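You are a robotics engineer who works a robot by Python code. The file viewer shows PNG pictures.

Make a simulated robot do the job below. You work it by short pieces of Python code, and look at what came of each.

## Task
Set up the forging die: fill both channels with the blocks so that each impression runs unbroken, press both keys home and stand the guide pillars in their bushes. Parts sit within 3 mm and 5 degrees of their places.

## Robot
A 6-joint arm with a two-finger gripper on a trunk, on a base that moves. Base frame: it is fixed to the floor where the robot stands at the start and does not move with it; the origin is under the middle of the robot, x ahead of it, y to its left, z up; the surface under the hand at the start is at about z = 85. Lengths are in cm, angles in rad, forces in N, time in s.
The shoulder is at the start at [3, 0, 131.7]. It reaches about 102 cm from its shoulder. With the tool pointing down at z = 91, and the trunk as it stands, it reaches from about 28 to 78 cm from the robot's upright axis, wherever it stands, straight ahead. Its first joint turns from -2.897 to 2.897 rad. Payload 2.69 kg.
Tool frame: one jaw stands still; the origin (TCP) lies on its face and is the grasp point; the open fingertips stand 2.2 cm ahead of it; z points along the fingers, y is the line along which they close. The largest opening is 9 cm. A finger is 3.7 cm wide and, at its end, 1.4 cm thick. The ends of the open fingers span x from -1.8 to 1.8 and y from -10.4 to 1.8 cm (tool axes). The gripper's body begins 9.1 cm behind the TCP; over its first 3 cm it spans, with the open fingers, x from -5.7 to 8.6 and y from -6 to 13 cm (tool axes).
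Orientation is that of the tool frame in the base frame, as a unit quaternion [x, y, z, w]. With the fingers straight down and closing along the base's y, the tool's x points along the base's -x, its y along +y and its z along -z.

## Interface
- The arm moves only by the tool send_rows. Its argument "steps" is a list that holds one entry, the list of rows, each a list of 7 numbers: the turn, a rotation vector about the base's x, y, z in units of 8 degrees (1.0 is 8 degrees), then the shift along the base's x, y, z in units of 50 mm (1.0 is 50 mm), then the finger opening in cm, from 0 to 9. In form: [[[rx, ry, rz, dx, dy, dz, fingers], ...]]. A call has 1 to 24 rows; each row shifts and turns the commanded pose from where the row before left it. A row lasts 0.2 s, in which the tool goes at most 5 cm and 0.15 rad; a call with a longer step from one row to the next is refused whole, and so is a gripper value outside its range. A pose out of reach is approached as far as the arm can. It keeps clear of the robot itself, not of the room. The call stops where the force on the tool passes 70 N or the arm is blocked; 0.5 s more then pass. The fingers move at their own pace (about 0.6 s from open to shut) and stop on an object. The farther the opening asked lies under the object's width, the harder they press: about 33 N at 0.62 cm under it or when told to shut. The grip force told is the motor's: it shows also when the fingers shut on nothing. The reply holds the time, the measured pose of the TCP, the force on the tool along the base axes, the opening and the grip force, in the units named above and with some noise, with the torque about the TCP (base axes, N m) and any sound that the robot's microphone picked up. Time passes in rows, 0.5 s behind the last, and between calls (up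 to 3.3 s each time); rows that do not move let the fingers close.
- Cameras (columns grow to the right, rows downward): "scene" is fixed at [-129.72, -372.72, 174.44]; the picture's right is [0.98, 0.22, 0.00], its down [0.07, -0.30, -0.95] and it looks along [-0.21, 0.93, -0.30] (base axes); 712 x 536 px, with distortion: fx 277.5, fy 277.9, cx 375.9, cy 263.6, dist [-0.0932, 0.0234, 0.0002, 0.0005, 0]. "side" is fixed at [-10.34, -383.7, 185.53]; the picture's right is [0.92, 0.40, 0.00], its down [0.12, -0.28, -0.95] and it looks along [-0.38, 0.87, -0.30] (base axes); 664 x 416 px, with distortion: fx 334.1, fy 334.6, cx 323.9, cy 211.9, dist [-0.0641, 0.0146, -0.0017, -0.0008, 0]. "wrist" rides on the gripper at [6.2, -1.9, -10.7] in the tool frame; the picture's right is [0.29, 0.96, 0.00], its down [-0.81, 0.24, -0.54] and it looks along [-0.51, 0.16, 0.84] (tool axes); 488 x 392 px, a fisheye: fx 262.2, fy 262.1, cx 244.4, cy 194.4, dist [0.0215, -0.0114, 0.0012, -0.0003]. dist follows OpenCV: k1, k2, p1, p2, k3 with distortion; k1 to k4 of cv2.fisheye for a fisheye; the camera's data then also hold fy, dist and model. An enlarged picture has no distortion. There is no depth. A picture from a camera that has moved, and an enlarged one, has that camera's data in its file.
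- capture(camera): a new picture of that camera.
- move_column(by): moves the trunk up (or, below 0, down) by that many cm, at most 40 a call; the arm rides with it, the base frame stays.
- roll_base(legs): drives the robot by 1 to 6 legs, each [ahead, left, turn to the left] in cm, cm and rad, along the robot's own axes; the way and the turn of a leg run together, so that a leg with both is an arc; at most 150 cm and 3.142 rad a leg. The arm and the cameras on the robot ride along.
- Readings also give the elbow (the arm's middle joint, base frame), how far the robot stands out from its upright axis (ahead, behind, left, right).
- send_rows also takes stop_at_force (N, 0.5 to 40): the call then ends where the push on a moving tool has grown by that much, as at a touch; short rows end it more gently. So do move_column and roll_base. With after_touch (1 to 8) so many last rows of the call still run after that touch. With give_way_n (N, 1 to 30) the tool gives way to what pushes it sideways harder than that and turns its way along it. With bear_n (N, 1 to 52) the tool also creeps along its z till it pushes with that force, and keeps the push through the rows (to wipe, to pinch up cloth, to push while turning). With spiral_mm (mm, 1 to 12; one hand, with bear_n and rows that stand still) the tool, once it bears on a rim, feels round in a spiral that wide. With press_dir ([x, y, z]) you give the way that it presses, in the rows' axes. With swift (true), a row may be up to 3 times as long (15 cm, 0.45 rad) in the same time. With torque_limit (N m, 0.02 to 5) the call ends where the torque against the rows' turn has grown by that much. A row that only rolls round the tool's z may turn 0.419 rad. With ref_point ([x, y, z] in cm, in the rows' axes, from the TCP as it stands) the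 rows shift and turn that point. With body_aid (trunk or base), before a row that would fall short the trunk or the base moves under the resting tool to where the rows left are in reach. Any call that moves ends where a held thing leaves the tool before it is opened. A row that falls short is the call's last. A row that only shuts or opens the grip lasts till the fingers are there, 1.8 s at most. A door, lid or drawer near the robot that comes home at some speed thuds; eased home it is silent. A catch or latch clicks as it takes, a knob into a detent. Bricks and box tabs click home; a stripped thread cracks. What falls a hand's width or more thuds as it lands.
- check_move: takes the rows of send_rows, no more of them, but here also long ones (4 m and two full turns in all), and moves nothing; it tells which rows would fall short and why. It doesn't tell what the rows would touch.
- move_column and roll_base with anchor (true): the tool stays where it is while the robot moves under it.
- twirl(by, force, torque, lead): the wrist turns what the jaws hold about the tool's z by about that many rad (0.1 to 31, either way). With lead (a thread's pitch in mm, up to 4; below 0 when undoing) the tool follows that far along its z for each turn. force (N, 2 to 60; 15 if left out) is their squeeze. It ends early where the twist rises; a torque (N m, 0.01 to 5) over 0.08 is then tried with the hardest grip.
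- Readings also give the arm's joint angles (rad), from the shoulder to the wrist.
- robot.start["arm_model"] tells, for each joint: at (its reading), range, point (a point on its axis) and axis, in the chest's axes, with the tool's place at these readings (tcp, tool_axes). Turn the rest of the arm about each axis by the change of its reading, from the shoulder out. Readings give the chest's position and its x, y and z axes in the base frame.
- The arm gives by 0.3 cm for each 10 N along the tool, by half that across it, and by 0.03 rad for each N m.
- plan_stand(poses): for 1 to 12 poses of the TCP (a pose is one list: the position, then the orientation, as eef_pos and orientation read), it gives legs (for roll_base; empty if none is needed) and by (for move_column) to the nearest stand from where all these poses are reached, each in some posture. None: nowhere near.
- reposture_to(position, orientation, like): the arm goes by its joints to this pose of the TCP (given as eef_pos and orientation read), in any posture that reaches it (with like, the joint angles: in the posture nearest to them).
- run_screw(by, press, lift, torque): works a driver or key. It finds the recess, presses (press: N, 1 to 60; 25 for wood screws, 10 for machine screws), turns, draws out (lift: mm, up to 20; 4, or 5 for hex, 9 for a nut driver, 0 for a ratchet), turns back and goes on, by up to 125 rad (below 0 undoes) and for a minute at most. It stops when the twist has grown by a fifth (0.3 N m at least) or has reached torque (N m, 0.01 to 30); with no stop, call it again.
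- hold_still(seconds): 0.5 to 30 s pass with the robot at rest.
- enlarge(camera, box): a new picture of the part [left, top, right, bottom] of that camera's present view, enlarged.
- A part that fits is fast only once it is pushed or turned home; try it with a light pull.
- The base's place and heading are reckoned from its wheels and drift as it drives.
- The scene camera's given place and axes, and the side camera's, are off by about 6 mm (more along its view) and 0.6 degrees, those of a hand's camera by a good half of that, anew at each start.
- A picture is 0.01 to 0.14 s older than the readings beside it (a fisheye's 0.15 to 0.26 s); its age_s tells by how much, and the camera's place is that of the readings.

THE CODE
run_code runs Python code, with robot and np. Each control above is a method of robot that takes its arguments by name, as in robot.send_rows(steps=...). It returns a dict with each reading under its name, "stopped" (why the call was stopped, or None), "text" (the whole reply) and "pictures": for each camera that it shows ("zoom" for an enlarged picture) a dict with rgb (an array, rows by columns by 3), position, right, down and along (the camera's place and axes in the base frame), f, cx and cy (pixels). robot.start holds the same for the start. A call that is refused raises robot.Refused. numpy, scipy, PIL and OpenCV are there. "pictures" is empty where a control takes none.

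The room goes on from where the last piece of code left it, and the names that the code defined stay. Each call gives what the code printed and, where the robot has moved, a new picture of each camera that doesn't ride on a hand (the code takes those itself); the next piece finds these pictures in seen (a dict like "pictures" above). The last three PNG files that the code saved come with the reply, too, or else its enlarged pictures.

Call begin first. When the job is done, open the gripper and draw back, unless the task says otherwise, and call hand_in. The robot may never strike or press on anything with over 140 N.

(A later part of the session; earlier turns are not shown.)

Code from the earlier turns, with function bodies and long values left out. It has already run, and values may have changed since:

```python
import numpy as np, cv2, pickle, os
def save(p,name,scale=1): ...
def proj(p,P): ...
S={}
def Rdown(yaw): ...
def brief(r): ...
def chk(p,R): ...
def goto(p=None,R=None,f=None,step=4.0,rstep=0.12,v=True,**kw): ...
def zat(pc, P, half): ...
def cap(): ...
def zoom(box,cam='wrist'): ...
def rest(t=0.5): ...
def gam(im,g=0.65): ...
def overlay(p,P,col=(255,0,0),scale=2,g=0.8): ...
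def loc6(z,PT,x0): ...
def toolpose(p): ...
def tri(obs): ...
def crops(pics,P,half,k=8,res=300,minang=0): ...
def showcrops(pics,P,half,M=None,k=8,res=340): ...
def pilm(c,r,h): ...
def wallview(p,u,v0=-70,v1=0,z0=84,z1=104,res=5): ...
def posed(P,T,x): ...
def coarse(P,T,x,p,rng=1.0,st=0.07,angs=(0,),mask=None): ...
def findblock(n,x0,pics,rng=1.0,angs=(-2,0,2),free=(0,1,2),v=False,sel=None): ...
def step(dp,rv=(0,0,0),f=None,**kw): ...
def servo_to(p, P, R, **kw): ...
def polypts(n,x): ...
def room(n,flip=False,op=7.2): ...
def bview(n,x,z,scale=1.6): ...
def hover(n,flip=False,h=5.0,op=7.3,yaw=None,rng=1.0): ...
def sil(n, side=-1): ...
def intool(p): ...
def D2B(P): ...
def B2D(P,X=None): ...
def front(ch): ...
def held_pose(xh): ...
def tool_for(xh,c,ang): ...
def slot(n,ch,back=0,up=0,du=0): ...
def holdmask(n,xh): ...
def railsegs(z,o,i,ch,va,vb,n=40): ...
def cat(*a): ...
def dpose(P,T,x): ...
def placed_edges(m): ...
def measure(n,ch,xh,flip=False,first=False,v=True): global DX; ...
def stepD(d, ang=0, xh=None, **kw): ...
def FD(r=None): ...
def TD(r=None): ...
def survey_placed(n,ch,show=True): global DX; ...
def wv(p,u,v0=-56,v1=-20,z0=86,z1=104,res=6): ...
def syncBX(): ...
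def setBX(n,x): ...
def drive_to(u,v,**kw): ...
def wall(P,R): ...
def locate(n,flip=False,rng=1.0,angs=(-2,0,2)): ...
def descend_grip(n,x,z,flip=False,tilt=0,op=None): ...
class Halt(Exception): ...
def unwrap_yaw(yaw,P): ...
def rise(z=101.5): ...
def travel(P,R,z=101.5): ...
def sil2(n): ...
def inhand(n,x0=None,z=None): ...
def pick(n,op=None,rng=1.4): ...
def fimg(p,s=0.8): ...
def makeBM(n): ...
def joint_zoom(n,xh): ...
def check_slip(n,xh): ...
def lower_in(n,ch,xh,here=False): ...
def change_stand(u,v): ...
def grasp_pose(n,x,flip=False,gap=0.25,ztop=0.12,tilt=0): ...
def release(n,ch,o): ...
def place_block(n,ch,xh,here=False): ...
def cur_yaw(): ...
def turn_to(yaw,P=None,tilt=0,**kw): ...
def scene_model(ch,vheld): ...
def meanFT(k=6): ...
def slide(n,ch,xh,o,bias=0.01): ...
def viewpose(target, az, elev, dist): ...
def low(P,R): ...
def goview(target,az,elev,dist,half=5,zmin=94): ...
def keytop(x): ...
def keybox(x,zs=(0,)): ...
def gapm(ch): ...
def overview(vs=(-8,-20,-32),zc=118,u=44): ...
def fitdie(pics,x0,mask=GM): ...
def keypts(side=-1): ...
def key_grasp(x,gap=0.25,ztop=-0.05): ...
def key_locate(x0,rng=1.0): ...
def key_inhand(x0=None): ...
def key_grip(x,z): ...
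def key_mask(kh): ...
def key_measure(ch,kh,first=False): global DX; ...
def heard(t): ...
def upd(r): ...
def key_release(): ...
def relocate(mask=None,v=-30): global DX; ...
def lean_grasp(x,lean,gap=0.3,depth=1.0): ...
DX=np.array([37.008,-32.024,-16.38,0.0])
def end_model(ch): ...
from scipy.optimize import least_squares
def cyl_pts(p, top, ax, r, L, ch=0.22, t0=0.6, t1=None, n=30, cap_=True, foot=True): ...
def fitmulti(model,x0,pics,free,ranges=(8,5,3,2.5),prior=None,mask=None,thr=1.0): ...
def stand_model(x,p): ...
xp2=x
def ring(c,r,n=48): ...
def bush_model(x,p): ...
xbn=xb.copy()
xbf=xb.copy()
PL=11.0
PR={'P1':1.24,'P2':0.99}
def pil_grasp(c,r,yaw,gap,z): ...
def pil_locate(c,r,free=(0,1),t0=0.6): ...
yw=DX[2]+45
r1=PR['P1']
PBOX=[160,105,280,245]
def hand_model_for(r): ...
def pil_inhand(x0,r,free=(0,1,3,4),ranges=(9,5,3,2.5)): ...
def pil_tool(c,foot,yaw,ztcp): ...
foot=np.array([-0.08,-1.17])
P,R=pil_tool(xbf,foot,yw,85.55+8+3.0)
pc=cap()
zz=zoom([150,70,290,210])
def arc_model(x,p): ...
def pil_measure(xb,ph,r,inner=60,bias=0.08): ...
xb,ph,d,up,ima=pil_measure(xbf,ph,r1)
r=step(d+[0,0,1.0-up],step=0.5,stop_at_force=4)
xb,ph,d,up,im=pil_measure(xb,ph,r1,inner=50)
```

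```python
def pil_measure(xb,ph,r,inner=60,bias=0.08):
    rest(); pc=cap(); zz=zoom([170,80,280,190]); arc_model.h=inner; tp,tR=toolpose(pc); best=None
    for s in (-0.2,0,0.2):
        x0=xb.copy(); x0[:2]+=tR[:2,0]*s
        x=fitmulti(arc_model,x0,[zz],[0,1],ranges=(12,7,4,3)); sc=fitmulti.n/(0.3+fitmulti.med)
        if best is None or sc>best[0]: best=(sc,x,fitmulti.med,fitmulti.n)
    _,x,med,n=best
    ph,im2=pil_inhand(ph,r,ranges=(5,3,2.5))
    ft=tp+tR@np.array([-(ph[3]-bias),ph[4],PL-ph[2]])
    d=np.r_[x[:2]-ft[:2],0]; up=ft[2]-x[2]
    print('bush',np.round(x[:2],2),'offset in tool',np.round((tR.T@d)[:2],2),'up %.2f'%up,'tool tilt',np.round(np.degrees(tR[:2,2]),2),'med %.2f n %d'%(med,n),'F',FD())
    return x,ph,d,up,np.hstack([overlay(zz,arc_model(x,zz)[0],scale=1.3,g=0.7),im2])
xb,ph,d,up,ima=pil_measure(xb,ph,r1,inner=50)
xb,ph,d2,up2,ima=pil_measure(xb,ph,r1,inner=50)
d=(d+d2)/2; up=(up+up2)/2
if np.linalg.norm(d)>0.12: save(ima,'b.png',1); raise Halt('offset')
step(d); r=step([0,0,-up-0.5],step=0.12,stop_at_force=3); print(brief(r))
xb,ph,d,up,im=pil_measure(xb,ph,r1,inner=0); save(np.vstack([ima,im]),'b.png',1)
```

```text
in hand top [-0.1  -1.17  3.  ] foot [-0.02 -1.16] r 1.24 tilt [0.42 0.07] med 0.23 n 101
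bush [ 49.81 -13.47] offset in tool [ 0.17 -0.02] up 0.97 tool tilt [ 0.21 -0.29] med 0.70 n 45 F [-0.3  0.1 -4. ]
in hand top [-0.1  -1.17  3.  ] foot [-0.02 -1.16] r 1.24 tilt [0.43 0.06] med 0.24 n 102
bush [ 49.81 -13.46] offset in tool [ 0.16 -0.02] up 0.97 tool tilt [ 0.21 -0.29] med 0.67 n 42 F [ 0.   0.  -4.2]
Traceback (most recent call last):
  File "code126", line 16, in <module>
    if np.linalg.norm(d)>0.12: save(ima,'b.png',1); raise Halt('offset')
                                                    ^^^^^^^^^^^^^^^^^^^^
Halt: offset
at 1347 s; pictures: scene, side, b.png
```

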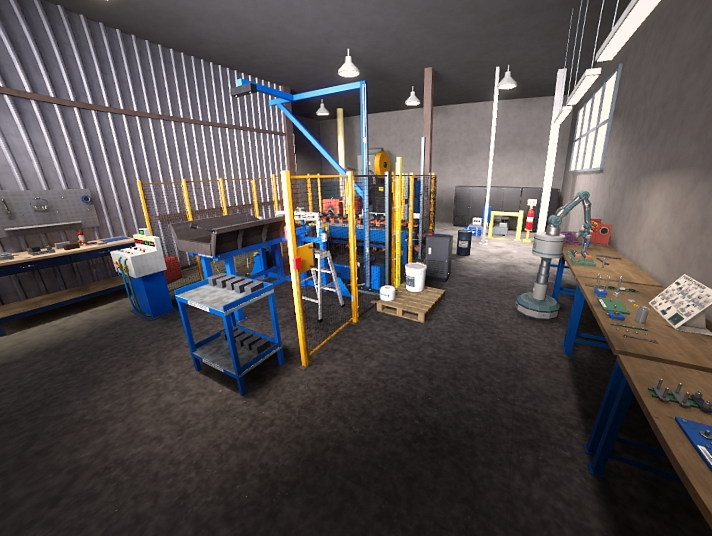

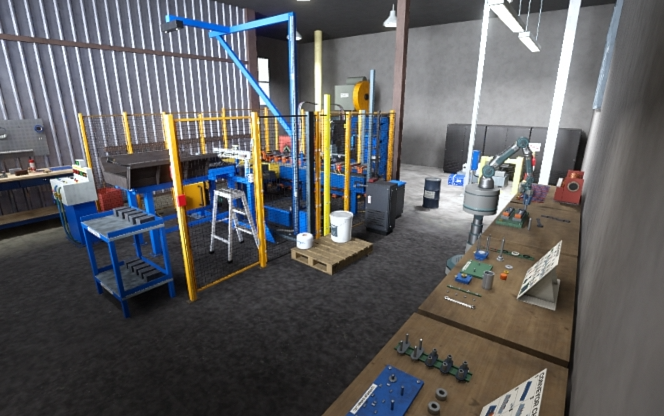

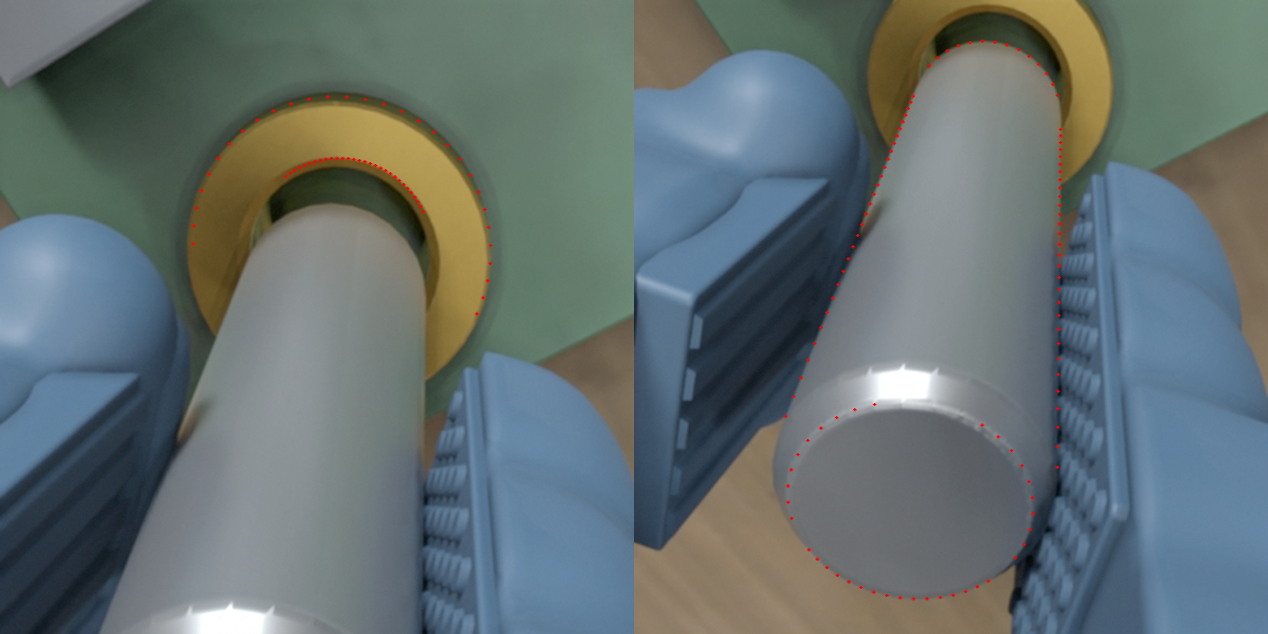

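```python
zz=zoom([170,80,280,190]); arc_model.h=50
x0=xb.copy()
for rg in (12,12,7,4,3):
    x0=fitmulti(arc_model,x0,[zz],[0,1],ranges=(rg,)); print(rg,np.round(x0,3),fitmulti.med,fitmulti.n)
P,T=arc_model(x0,zz); uv=proj(zz,P); print(np.round(uv[[0,15,29,45]],1)); print(np.round(proj(zz,P+[1e-6,0,0])-uv,7)[[0,15]], uv.dtype)
im=gam(zz['rgb'],0.7); u=int(round(uv[15,0])); v=int(round(uv[15,1])); print(im[v-8:v+12,u].tolist())
```

```text
12 [ 49.845 -13.455  85.55    2.105   1.434   1.281] 2.4518702066005567 60
12 [ 49.838 -13.453  85.55    2.105   1.434   1.281] 2.267573809164181 60
7 [ 49.842 -13.453  85.55    2.105   1.434   1.281] 2.389013710905931 60
4 [ 49.815 -13.458  85.55    2.105   1.434   1.281] 1.2639972325181963 49
3 [ 49.805 -13.463  85.55    2.105   1.434   1.281] 0.799096566900767 44
[[366.4 240.8]
 [280.8  75.8]
 [148.1 187. ]
 [276.  122.8]]
[[-0.0000384  0.0000365]
 [-0.0000398  0.000043 ]] float64
[[80, 93, 84], [79, 93, 83], [79, 91, 82], [76, 88, 78], [73, 82, 70], [62, 68, 51], [60, 63, 42], [62, 64, 39], [67, 68, 41], [67, 69, 41], [68, 69, 39], [75, 73, 41], [89, 82, 45], [108, 96, 55], [117, 102, 54], [126, 109, 54], [146, 127, 68], [168, 146, 84], [177, 154, 89], [177, 153, 86]]
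at 1347 s; pictures: 2659_zoom.png
```

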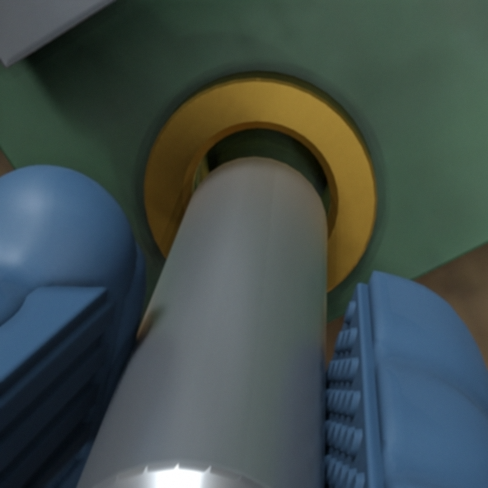

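```python
class _So: pass
def irls(res,y,f_scale=0.4,**kw):
    y=np.array(y,float)
    for it in range(25):
        r=res(y); J=np.stack([(res(y+e*1e-3)-res(y-e*1e-3))/2e-3 for e in np.eye(len(y))],1)
        w=1/np.sqrt(1+(r/f_scale)**2) if it>0 else np.ones(len(r))
        dy=np.linalg.solve(J.T@(J*w[:,None])+1e-6*np.eye(len(y)),-J.T@(w*r)); y=y+dy
        if it>2 and np.abs(dy).max()<1e-4: break
    s=_So(); s.x=y; s.fun=res(y); return s
_ls=least_squares; least_squares=lambda res,y,loss=None,f_scale=0.4: irls(res,y,f_scale)
x0=xb.copy()
for rg in (12,12,7,4,3):
    x0=fitmulti(arc_model,x0,[zz],[0,1],ranges=(rg,)); print(rg,np.round(x0,3),fitmulti.med,fitmulti.n)
x1=fitmulti(arc_model,x0,[zz],[0,1,2],ranges=(12,7,4,3)); print(np.round(x1,3),fitmulti.med,fitmulti.n)
save(np.hstack([overlay(zz,arc_model(x,zz)[0],scale=1.8,g=0.7) for x in (x0,x1)]),'b.png',1)
```

```text
12 [ 49.846 -13.455  85.55    2.105   1.434   1.281] 2.521666856667707 60
12 [ 49.841 -13.453  85.55    2.105   1.434   1.281] 2.3167047489781836 60
7 [ 49.842 -13.453  85.55    2.105   1.434   1.281] 2.2898331105853478 60
4 [ 49.815 -13.459  85.55    2.105   1.434   1.281] 1.2679233292951573 49
3 [ 49.806 -13.463  85.55    2.105   1.434   1.281] 0.8378448313728014 44
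[ 49.782 -13.475  85.671   2.105   1.434   1.281] 0.7308757446791074 43
at 1347 s; pictures: b.png
```

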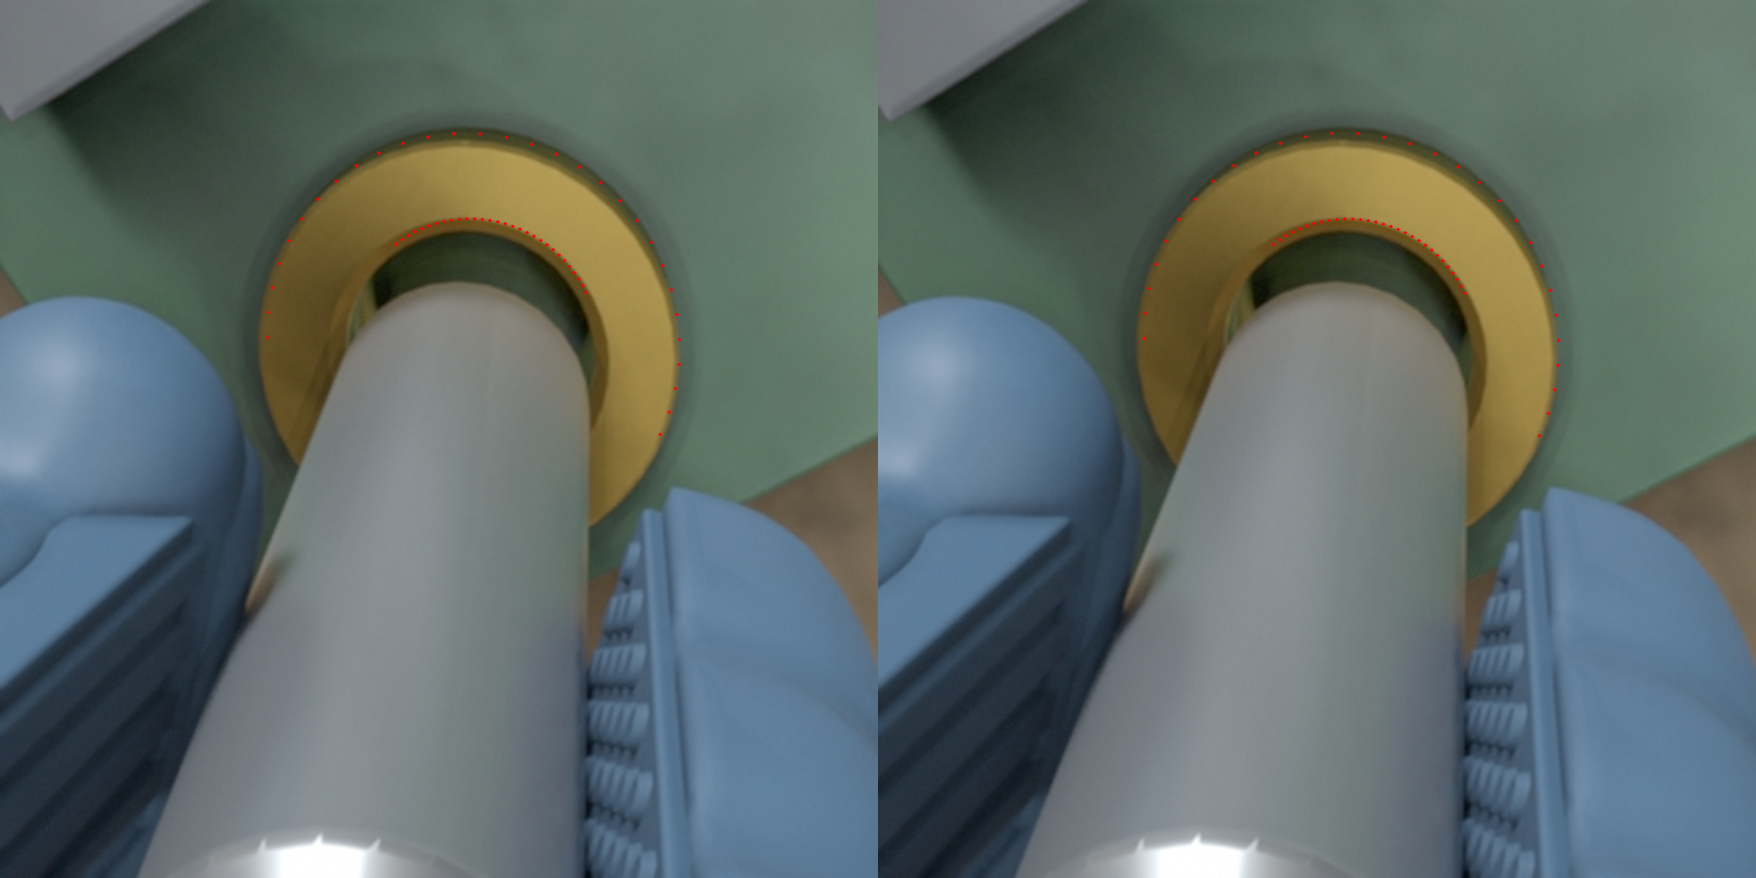

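```python
def arc_model(x,p):
    c=np.array(p['position'],float)-x[:3]; a0=np.arctan2(c[1],c[0]); out=[]
    for rr,zz,half in ((x[3],x[2],105),(x[4],x[2],arc_model.h),(x[5],x[2]-0.15,arc_model.h)):
        if half<=0: continue
        th=a0+np.radians(np.linspace(-half,half,30)); out.append((np.c_[x[0]+rr*np.cos(th),x[1]+rr*np.sin(th),np.full(30,zz)],np.c_[-np.sin(th),np.cos(th),np.zeros(30)]))
    return cat(*out)
def pil_measure(xb,ph,r,inner=60,bias=0.08):
    rest(); pc=cap(); zz=zoom([170,80,280,190]); arc_model.h=0; tp,tR=toolpose(pc)
    x=fitmulti(arc_model,xb,[zz],[0,1],ranges=(16,9,5,3))
    if inner: arc_model.h=inner; x=fitmulti(arc_model,x,[zz],[0,1],ranges=(2.5,2))
    med,n=fitmulti.med,fitmulti.n
    ph,im2=pil_inhand(ph,r,ranges=(5,3,2.5))
    ft=tp+tR@np.array([-(ph[3]-bias),ph[4],PL-ph[2]])
    d=np.r_[x[:2]-ft[:2],0]; up=ft[2]-x[2]
    print('bush',np.round(x[:2],2),'offset in tool',np.round((tR.T@d)[:2],2),'up %.2f'%up,'tool tilt',np.round(np.degrees(tR[:2,2]),2),'med %.2f n %d'%(med,n),'F',FD())
    return x,ph,d,up,np.hstack([overlay(zz,arc_model(x,zz)[0],scale=1.3,g=0.7),im2])
xb,ph,d,up,ima=pil_measure(xb,ph,r1,inner=50); save(ima,'b.png',1)
```

```text
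in hand top [-0.1  -1.18  3.  ] foot [-0.02 -1.16] r 1.24 tilt [0.42 0.08] med 0.25 n 99
bush [ 49.93 -13.41] offset in tool [ 0.04 -0.04] up 0.97 tool tilt [ 0.21 -0.29] med 0.11 n 78 F [-0.   0.1 -4.1]
at 1347 s; pictures: scene, side, b.png
```

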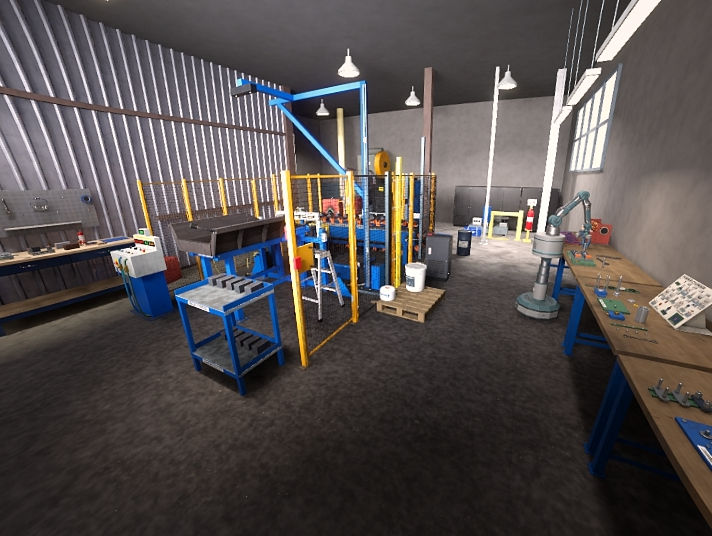

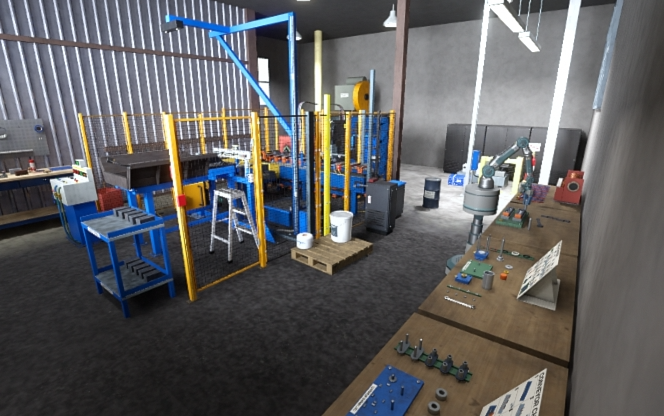

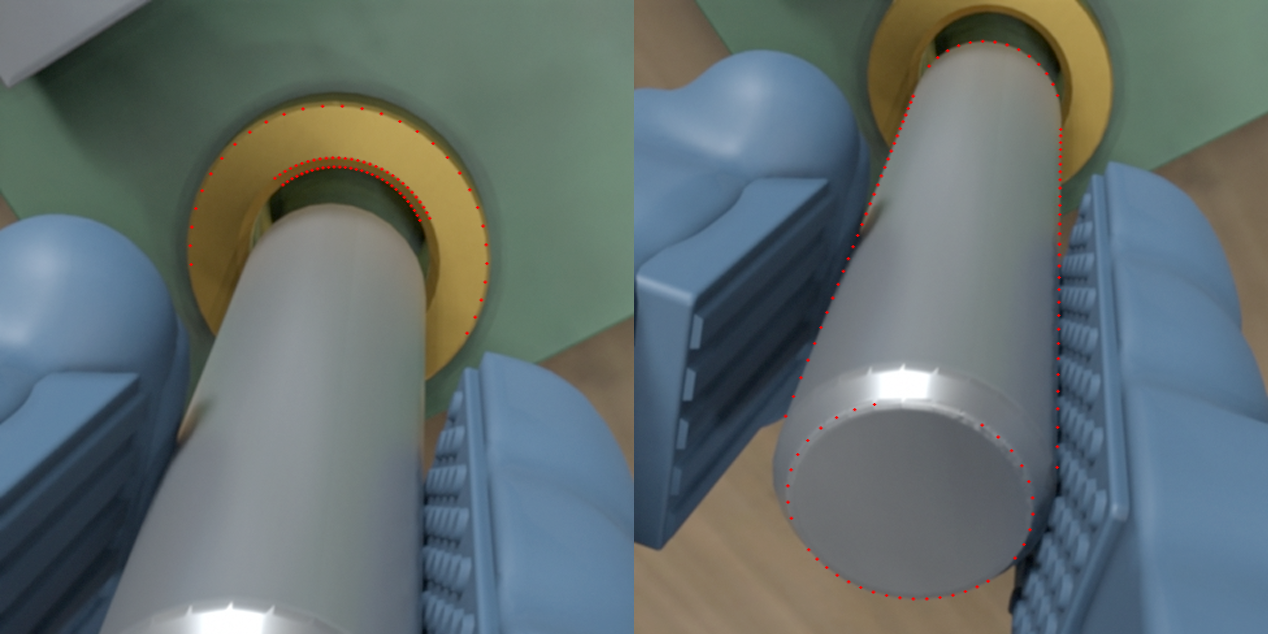

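```python
step(d*0.8); r=step([0,0,-up-0.5],step=0.12,stop_at_force=3); print(brief(r))
xb,ph,d,up,im=pil_measure(xb,ph,r1,inner=0); save(im,'b.png',1); print(TD())
```

```text
p=[ 49.2  -12.24  93.45] yaw=28.4 F=[-0.1, 0.5, -3.5] T=[0.06, 0.02, 0.0] w=2.42 g=32.6 stop=stopped in row 13: the force on the tool changed by as much as was asked; the commanded pose now lies on the row's line, as far along as the tool got
in hand top [-0.09 -1.17  3.  ] foot [-0.07 -1.17] r 1.24 tilt [0.13 0.01] med 0.20 n 102
bush [ 49.76 -13.49] offset in tool [-0.05 -0.05] up -0.20 tool tilt [ 0.19 -0.31] med 0.66 n 27 F [ 0.3 -0.3 -3.9]
[ 0.01  0.04 -0.03]
at 1351 s; pictures: scene, side, b.png
```

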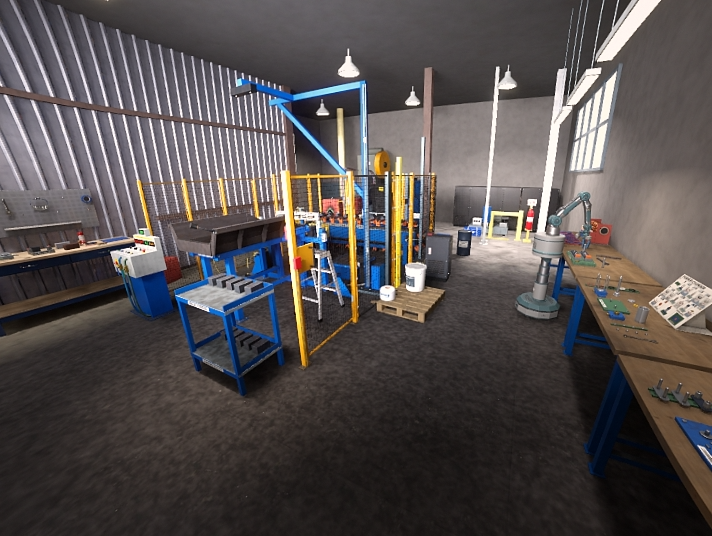

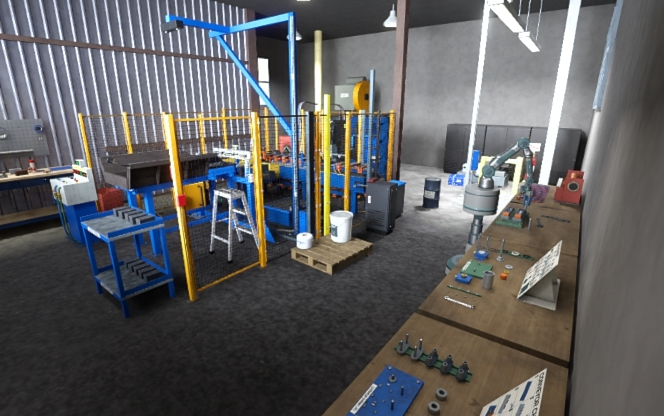

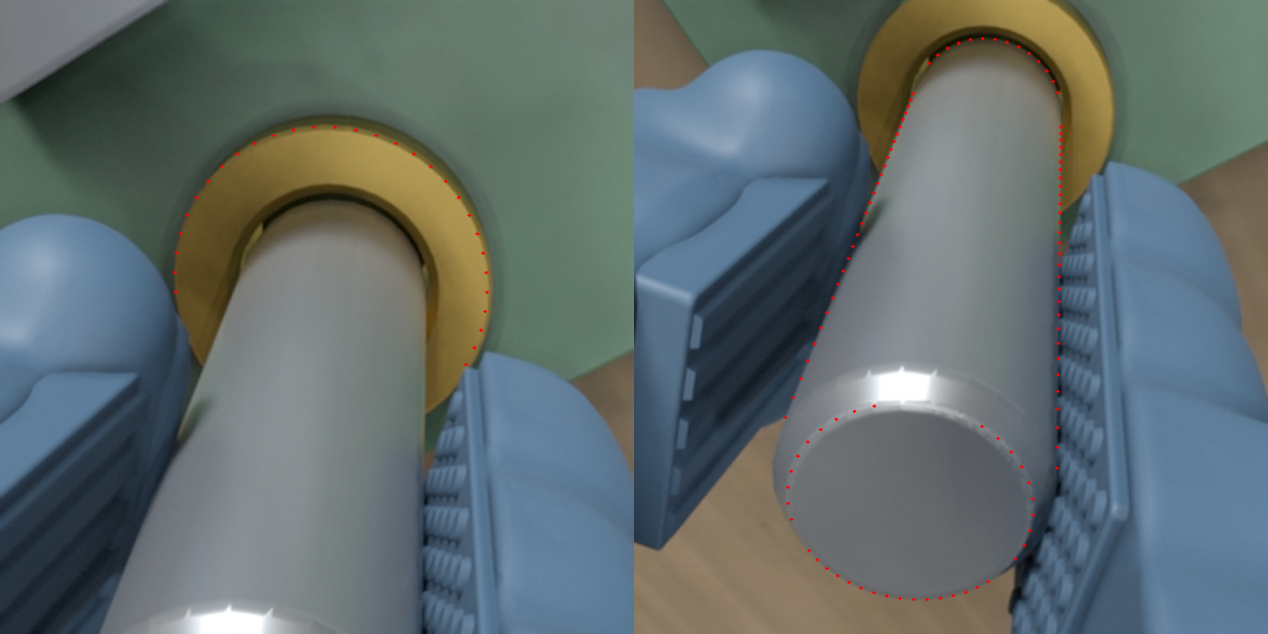

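```python
step(S['R'][:,0]*0.05)
for i in range(4):
    r=step([0,0,-0.4],step=0.1,stop_at_force=6); rest(); print(brief(r)[:150],FD(),TD())
    if r['stopped']: break
save(np.hstack([gam(zoom([170,80,280,190])['rgb'],0.7),gam(zoom(PBOX)['rgb'],0.7)]),'b.png',1.3)
```

```text
p=[ 49.2  -12.35  92.9 ] yaw=28.5 F=[0.2, 0.3, -4.1] T=[0.04, 0.0, 0.0] w=2.42 g=33.0 stop=None [ 0.2 -0.  -4.1] [ 0.07 -0.01 -0.01]
p=[ 49.18 -12.33  92.57] yaw=28.5 F=[0.2, -0.4, -4.9] T=[0.03, 0.01, -0.01] w=2.42 g=32.9 stop=None [-0.3 -0.3 -4.7] [-0.    0.04  0.  ]
p=[ 49.25 -12.21  92.21] yaw=28.5 F=[-0.2, -0.7, -3.9] T=[0.04, 0.02, -0.02] w=2.42 g=32.7 stop=None [ 0.4 -0.4 -4.2] [0.   0.05 0.01]
p=[ 49.2  -12.28  91.79] yaw=28.5 F=[-1.2, 0.6, -4.5] T=[0.06, 0.04, 0.03] w=2.42 g=32.6 stop=None [ 0.1  0.2 -4. ] [ 0.04 -0.01  0.  ]
at 1358 s; pictures: scene, side, b.png
```

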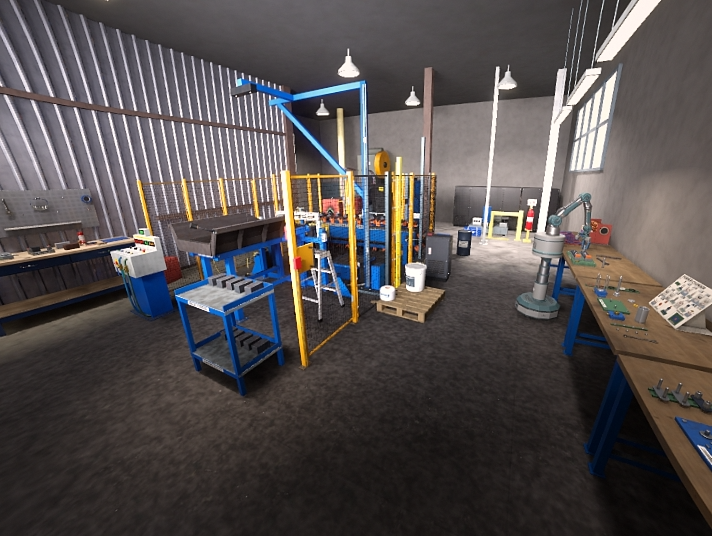

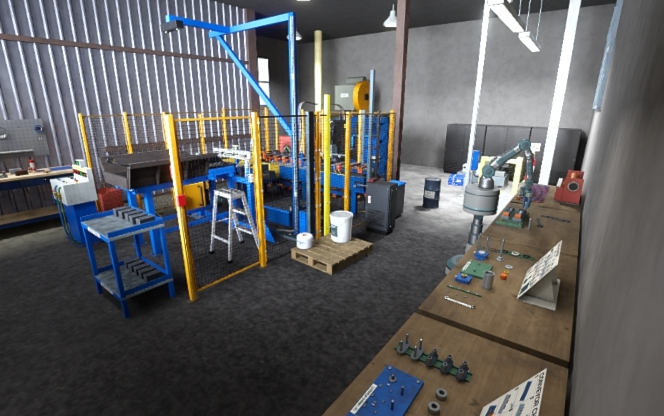

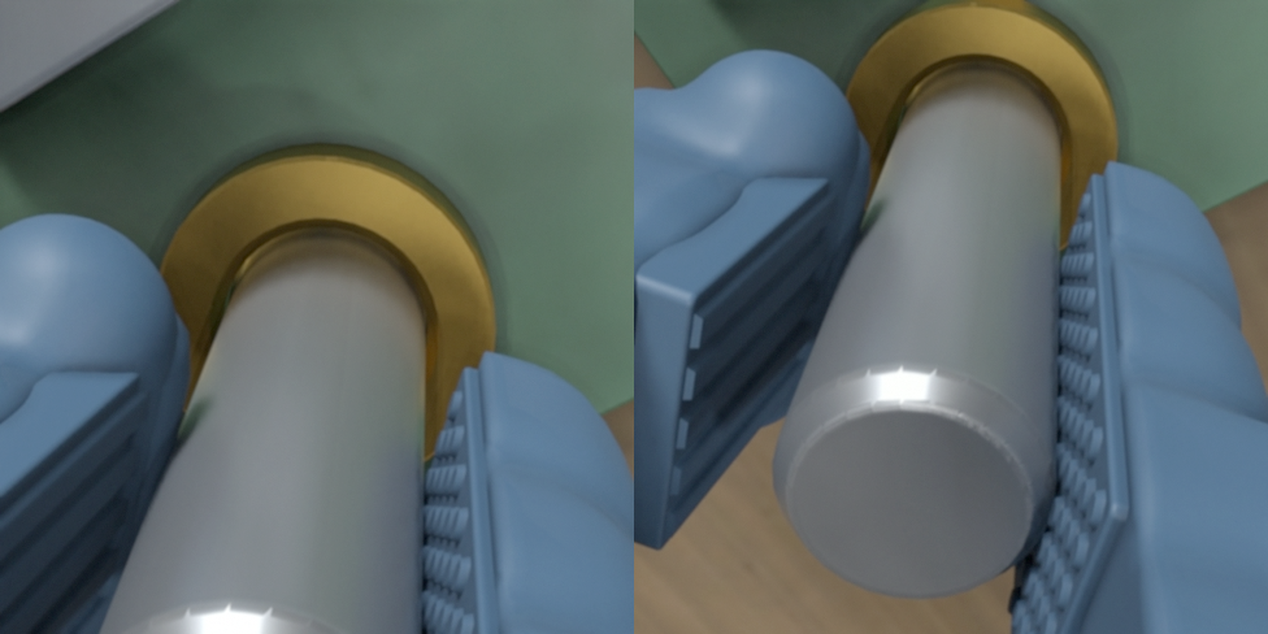

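```python
for i in range(5):
    r=step([0,0,-0.4],step=0.1,stop_at_force=5); rest(); print(brief(r)[:150],FD(),TD())
    if r['stopped'] or FD()[2]>-2: break
print('foot z',S['r']['eef_pos'][2]-8)
save(np.hstack([gam(zoom([170,80,280,190])['rgb'],0.7),gam(zoom(PBOX)['rgb'],0.7)]),'b.png',1.3)
```

```text
p=[ 49.2  -12.26  91.38] yaw=28.5 F=[-0.5, 0.0, -4.2] T=[0.0, 0.04, 0.01] w=2.42 g=32.8 stop=None [ 0.3  0.2 -3.9] [0.02 0.06 0.03]
p=[ 49.27 -12.24  91.  ] yaw=28.5 F=[0.5, 0.5, -4.1] T=[-0.01, 0.02, 0.01] w=2.42 g=33.2 stop=None [ 0.3 -0.2 -4.1] [ 0.01  0.01 -0.02]
p=[ 49.14 -12.24  90.71] yaw=28.4 F=[0.1, 0.5, -1.9] T=[0.05, 0.05, 0.0] w=2.42 g=33.0 stop=None [ 0.2  0.2 -1.7] [0.03 0.01 0.02]
foot z 82.71
at 1363 s; pictures: scene, side, b.png
```

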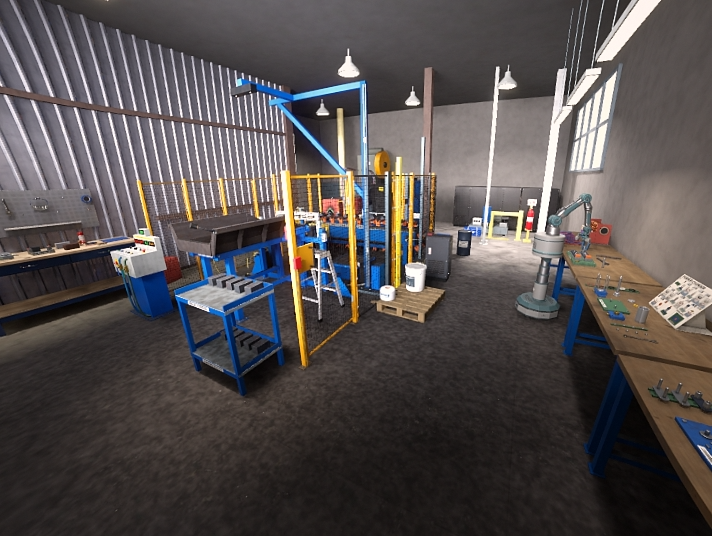

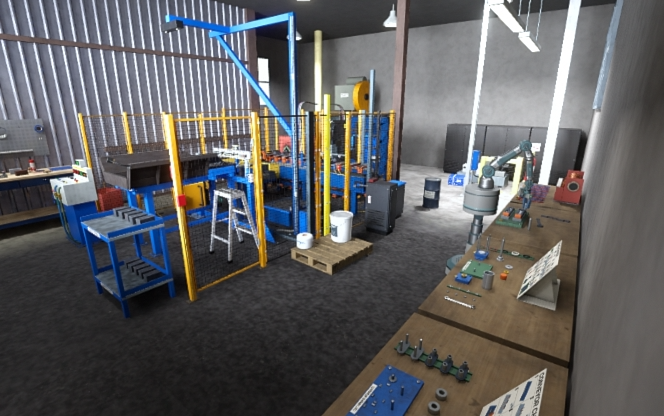

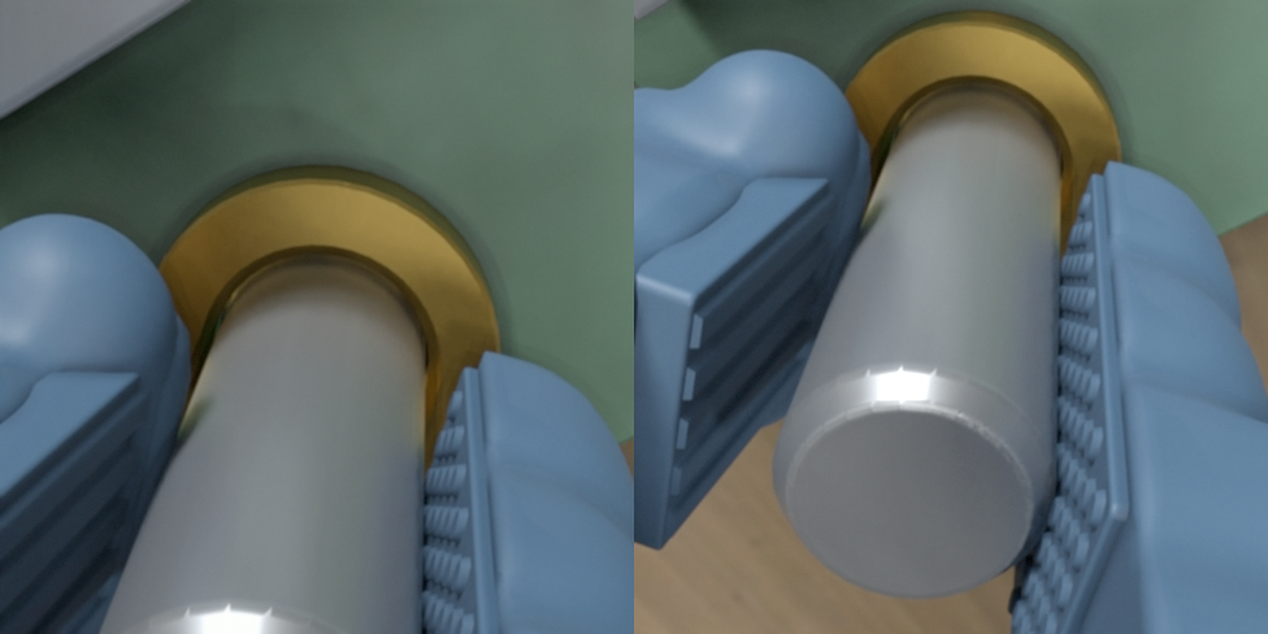

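```python
tot=0
for i in range(6):
    step([0,0,-0.13]); tot+=0.13; rest(); f=FD(); print('push',round(tot,2),f,TD(),round(S['r']['eef_pos'][2],2))
    if f[2]>10: break
ia=gam(zoom(PBOX)['rgb'],0.7)
step([0,0,(f[2]-1)/32]); rest(); print(FD(),round(S['r']['eef_pos'][2],2))
save(np.hstack([ia,gam(zoom(PBOX)['rgb'],0.7)]),'b.png',1.3)
```

```text
push 0.13 [-0.2  0.3  3.2] [ 0.04  0.04 -0.01] 90.71
push 0.26 [ 0.  -1.4  5.6] [-0.08  0.02  0.01] 90.71
push 0.39 [-1.2 -0.7  8.7] [-0.01  0.04  0.01] 90.71
push 0.52 [-1.  -1.5 14.6] [-0.12  0.02 -0.01] 90.71
[ 0.3 -1.7  2.9] 90.71
at 1368 s; pictures: scene, side, b.png
```

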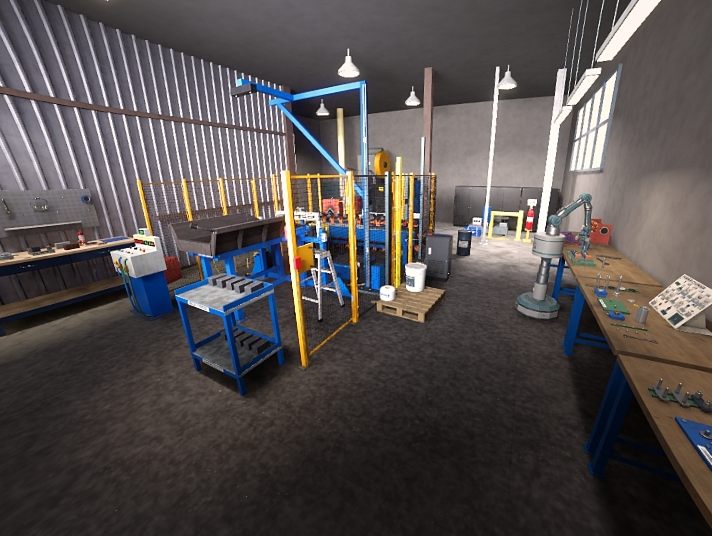

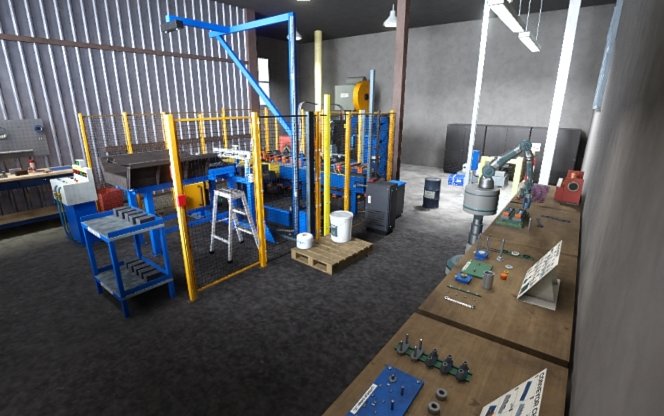

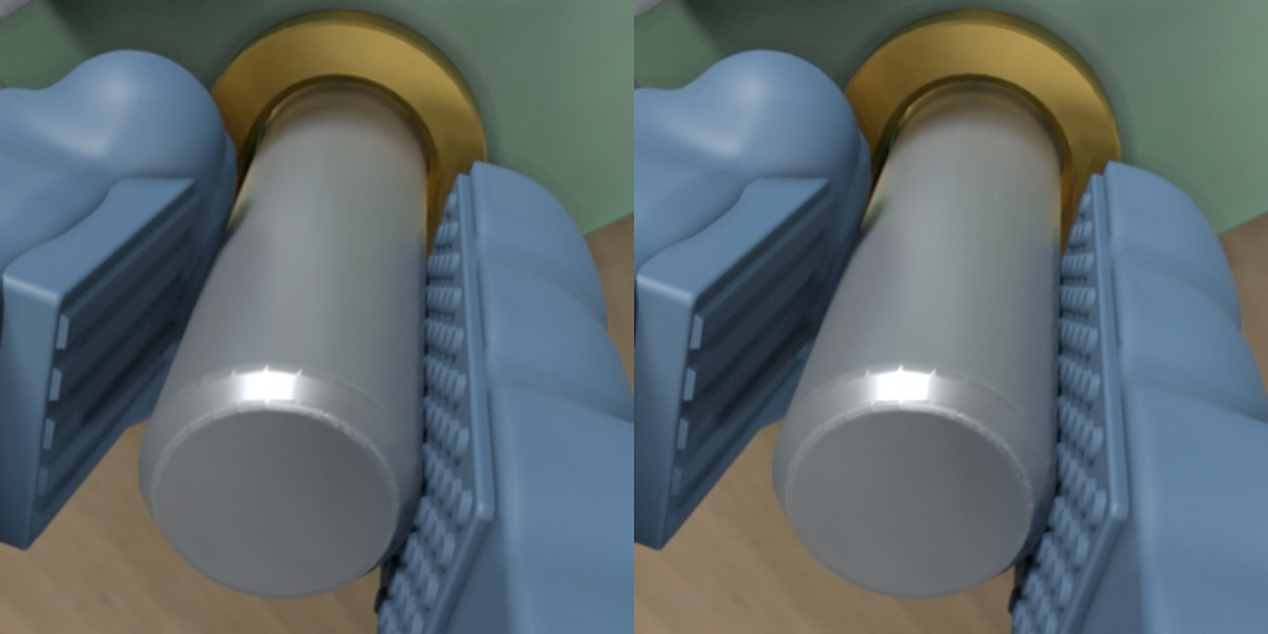

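```python
def pil_release():
    step([0,0,0],f=4.4,nmin=3); step(S['R'][:,1]*0.6,step=0.3)
    r=step([0,0,6.5],step=0.8,stop_at_force=4); print(brief(r))
    if r['stopped']: raise Halt('touch')
    r=step([0,0,3.5],step=1.5); rest()
pil_release()
pc=cap(); z=zat(pc,np.r_[xb[:2],89],6); save(gam(z['rgb'],0.8),'b.png',1.3)
yw2=DX[2]-45; r2=PR['P2']
for c in (xp2,xbn):
    for zz_ in (103,90): print(chk(np.r_[c[:2],zz_],Rdown(yw2))['text'][:100])
```

```text
p=[ 48.96 -11.75  96.97] yaw=28.4 F=[-0.2, 0.6, -1.4] T=[0.0, -0.03, 0.0] w=4.39 g=0.0 stop=None
every row is in reach
every row is in reach
every row is in reach
every row is in reach
at 1375 s; pictures: scene, side, b.png
```

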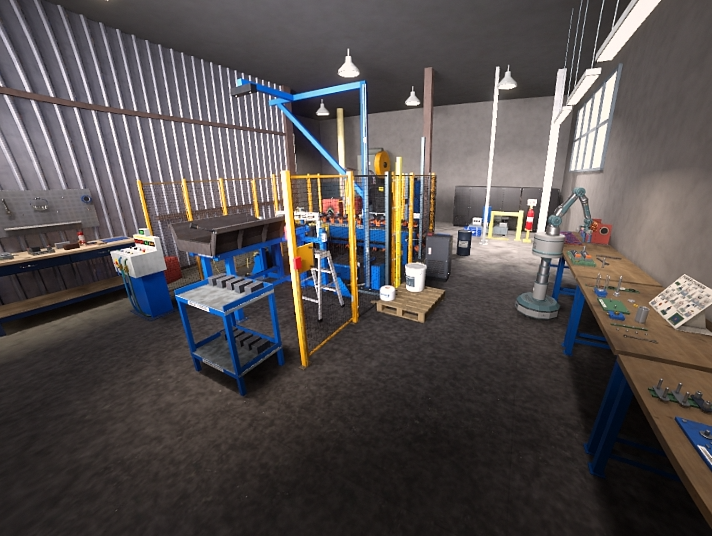

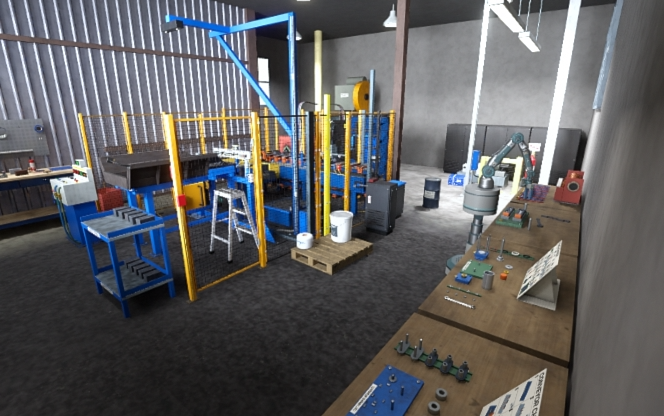

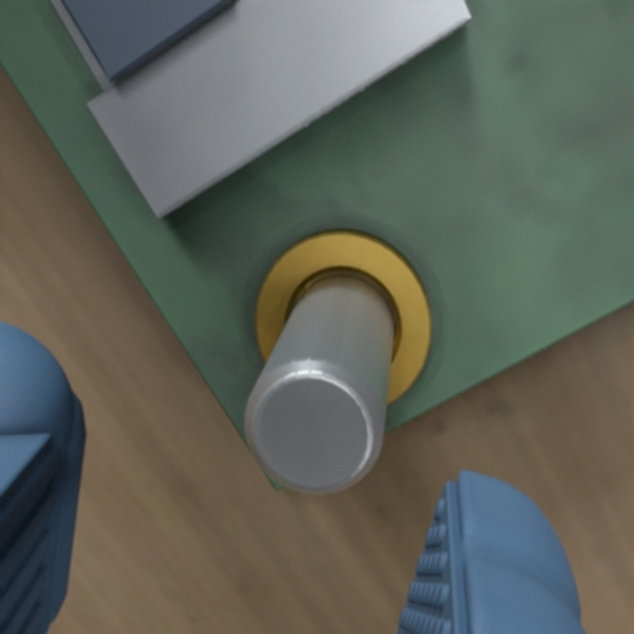

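```python
P,R=pil_grasp(xp2,r2,yw2,0.6,97.0)
rise(103); travel(P,R,z=103); goto(P,R,f=4.0,step=1.5)
x,z,q,ima=pil_locate(xp2,r2,free=(0,1,2))
if fitmulti.med>0.6 or fitmulti.n<65 or np.linalg.norm(x[:2]-xp2[:2])>0.6: save(ima,'b.png',1); raise Halt('check')
R=S['R'].copy()
step(R[:,1]*(0.6-(-q[1]-r2))+R[:,0]*q[0])
r=step([0,0,-3.0],step=0.5,stop_at_force=3); print(brief(r))
x,z,q,imb=pil_locate(x,r2)
if r['stopped'] or not 0.35<-q[1]-r2<0.9: save(np.hstack([ima,imb]),'b.png',1); raise Halt('check')
r=step([0,0,-4.0],step=0.5,stop_at_force=3); print(brief(r))
x,z,q,im=pil_locate(x,r2,free=(0,1,2)); save(np.hstack([ima,imb,im]),'b.png',1)
```

```text
p=[ 47.24 -61.69 102.96] yaw=-61.3 F=[-0.4, 0.1, -0.6] T=[0.0, -0.01, 0.04] w=4.39 g=0.0 stop=None
p=[ 47.08 -61.64  97.04] yaw=-61.4 F=[-0.1, 0.7, 0.4] T=[-0.03, 0.01, -0.01] w=3.99 g=0.1 stop=None
pillar [ 45.77 -62.62  92.81   0.99  81.95   0.2 ] in tool [-0.26 -1.68] gap 0.69 top z 4.15 med 0.25 n 84
p=[ 47.21 -61.87  94.01] yaw=-61.4 F=[0.4, -0.3, 0.0] T=[-0.03, 0.0, 0.0] w=3.99 g=0.1 stop=None
pillar [ 45.72 -62.75  92.95   0.99  81.95   0.2 ] in tool [ 0.04 -1.58] gap 0.59 top z 1.14 med 0.63 n 84
p=[ 47.08 -61.83  89.91] yaw=-61.4 F=[-0.4, 0.7, -0.2] T=[0.02, -0.02, -0.02] w=3.99 g=0.1 stop=None
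pillar [ 45.85 -62.6   92.84   0.99  81.95   0.2 ] in tool [-0.01 -1.58] gap 0.59 top z -2.71 med 0.54 n 82
at 1387 s; pictures: scene, side, b.png
```

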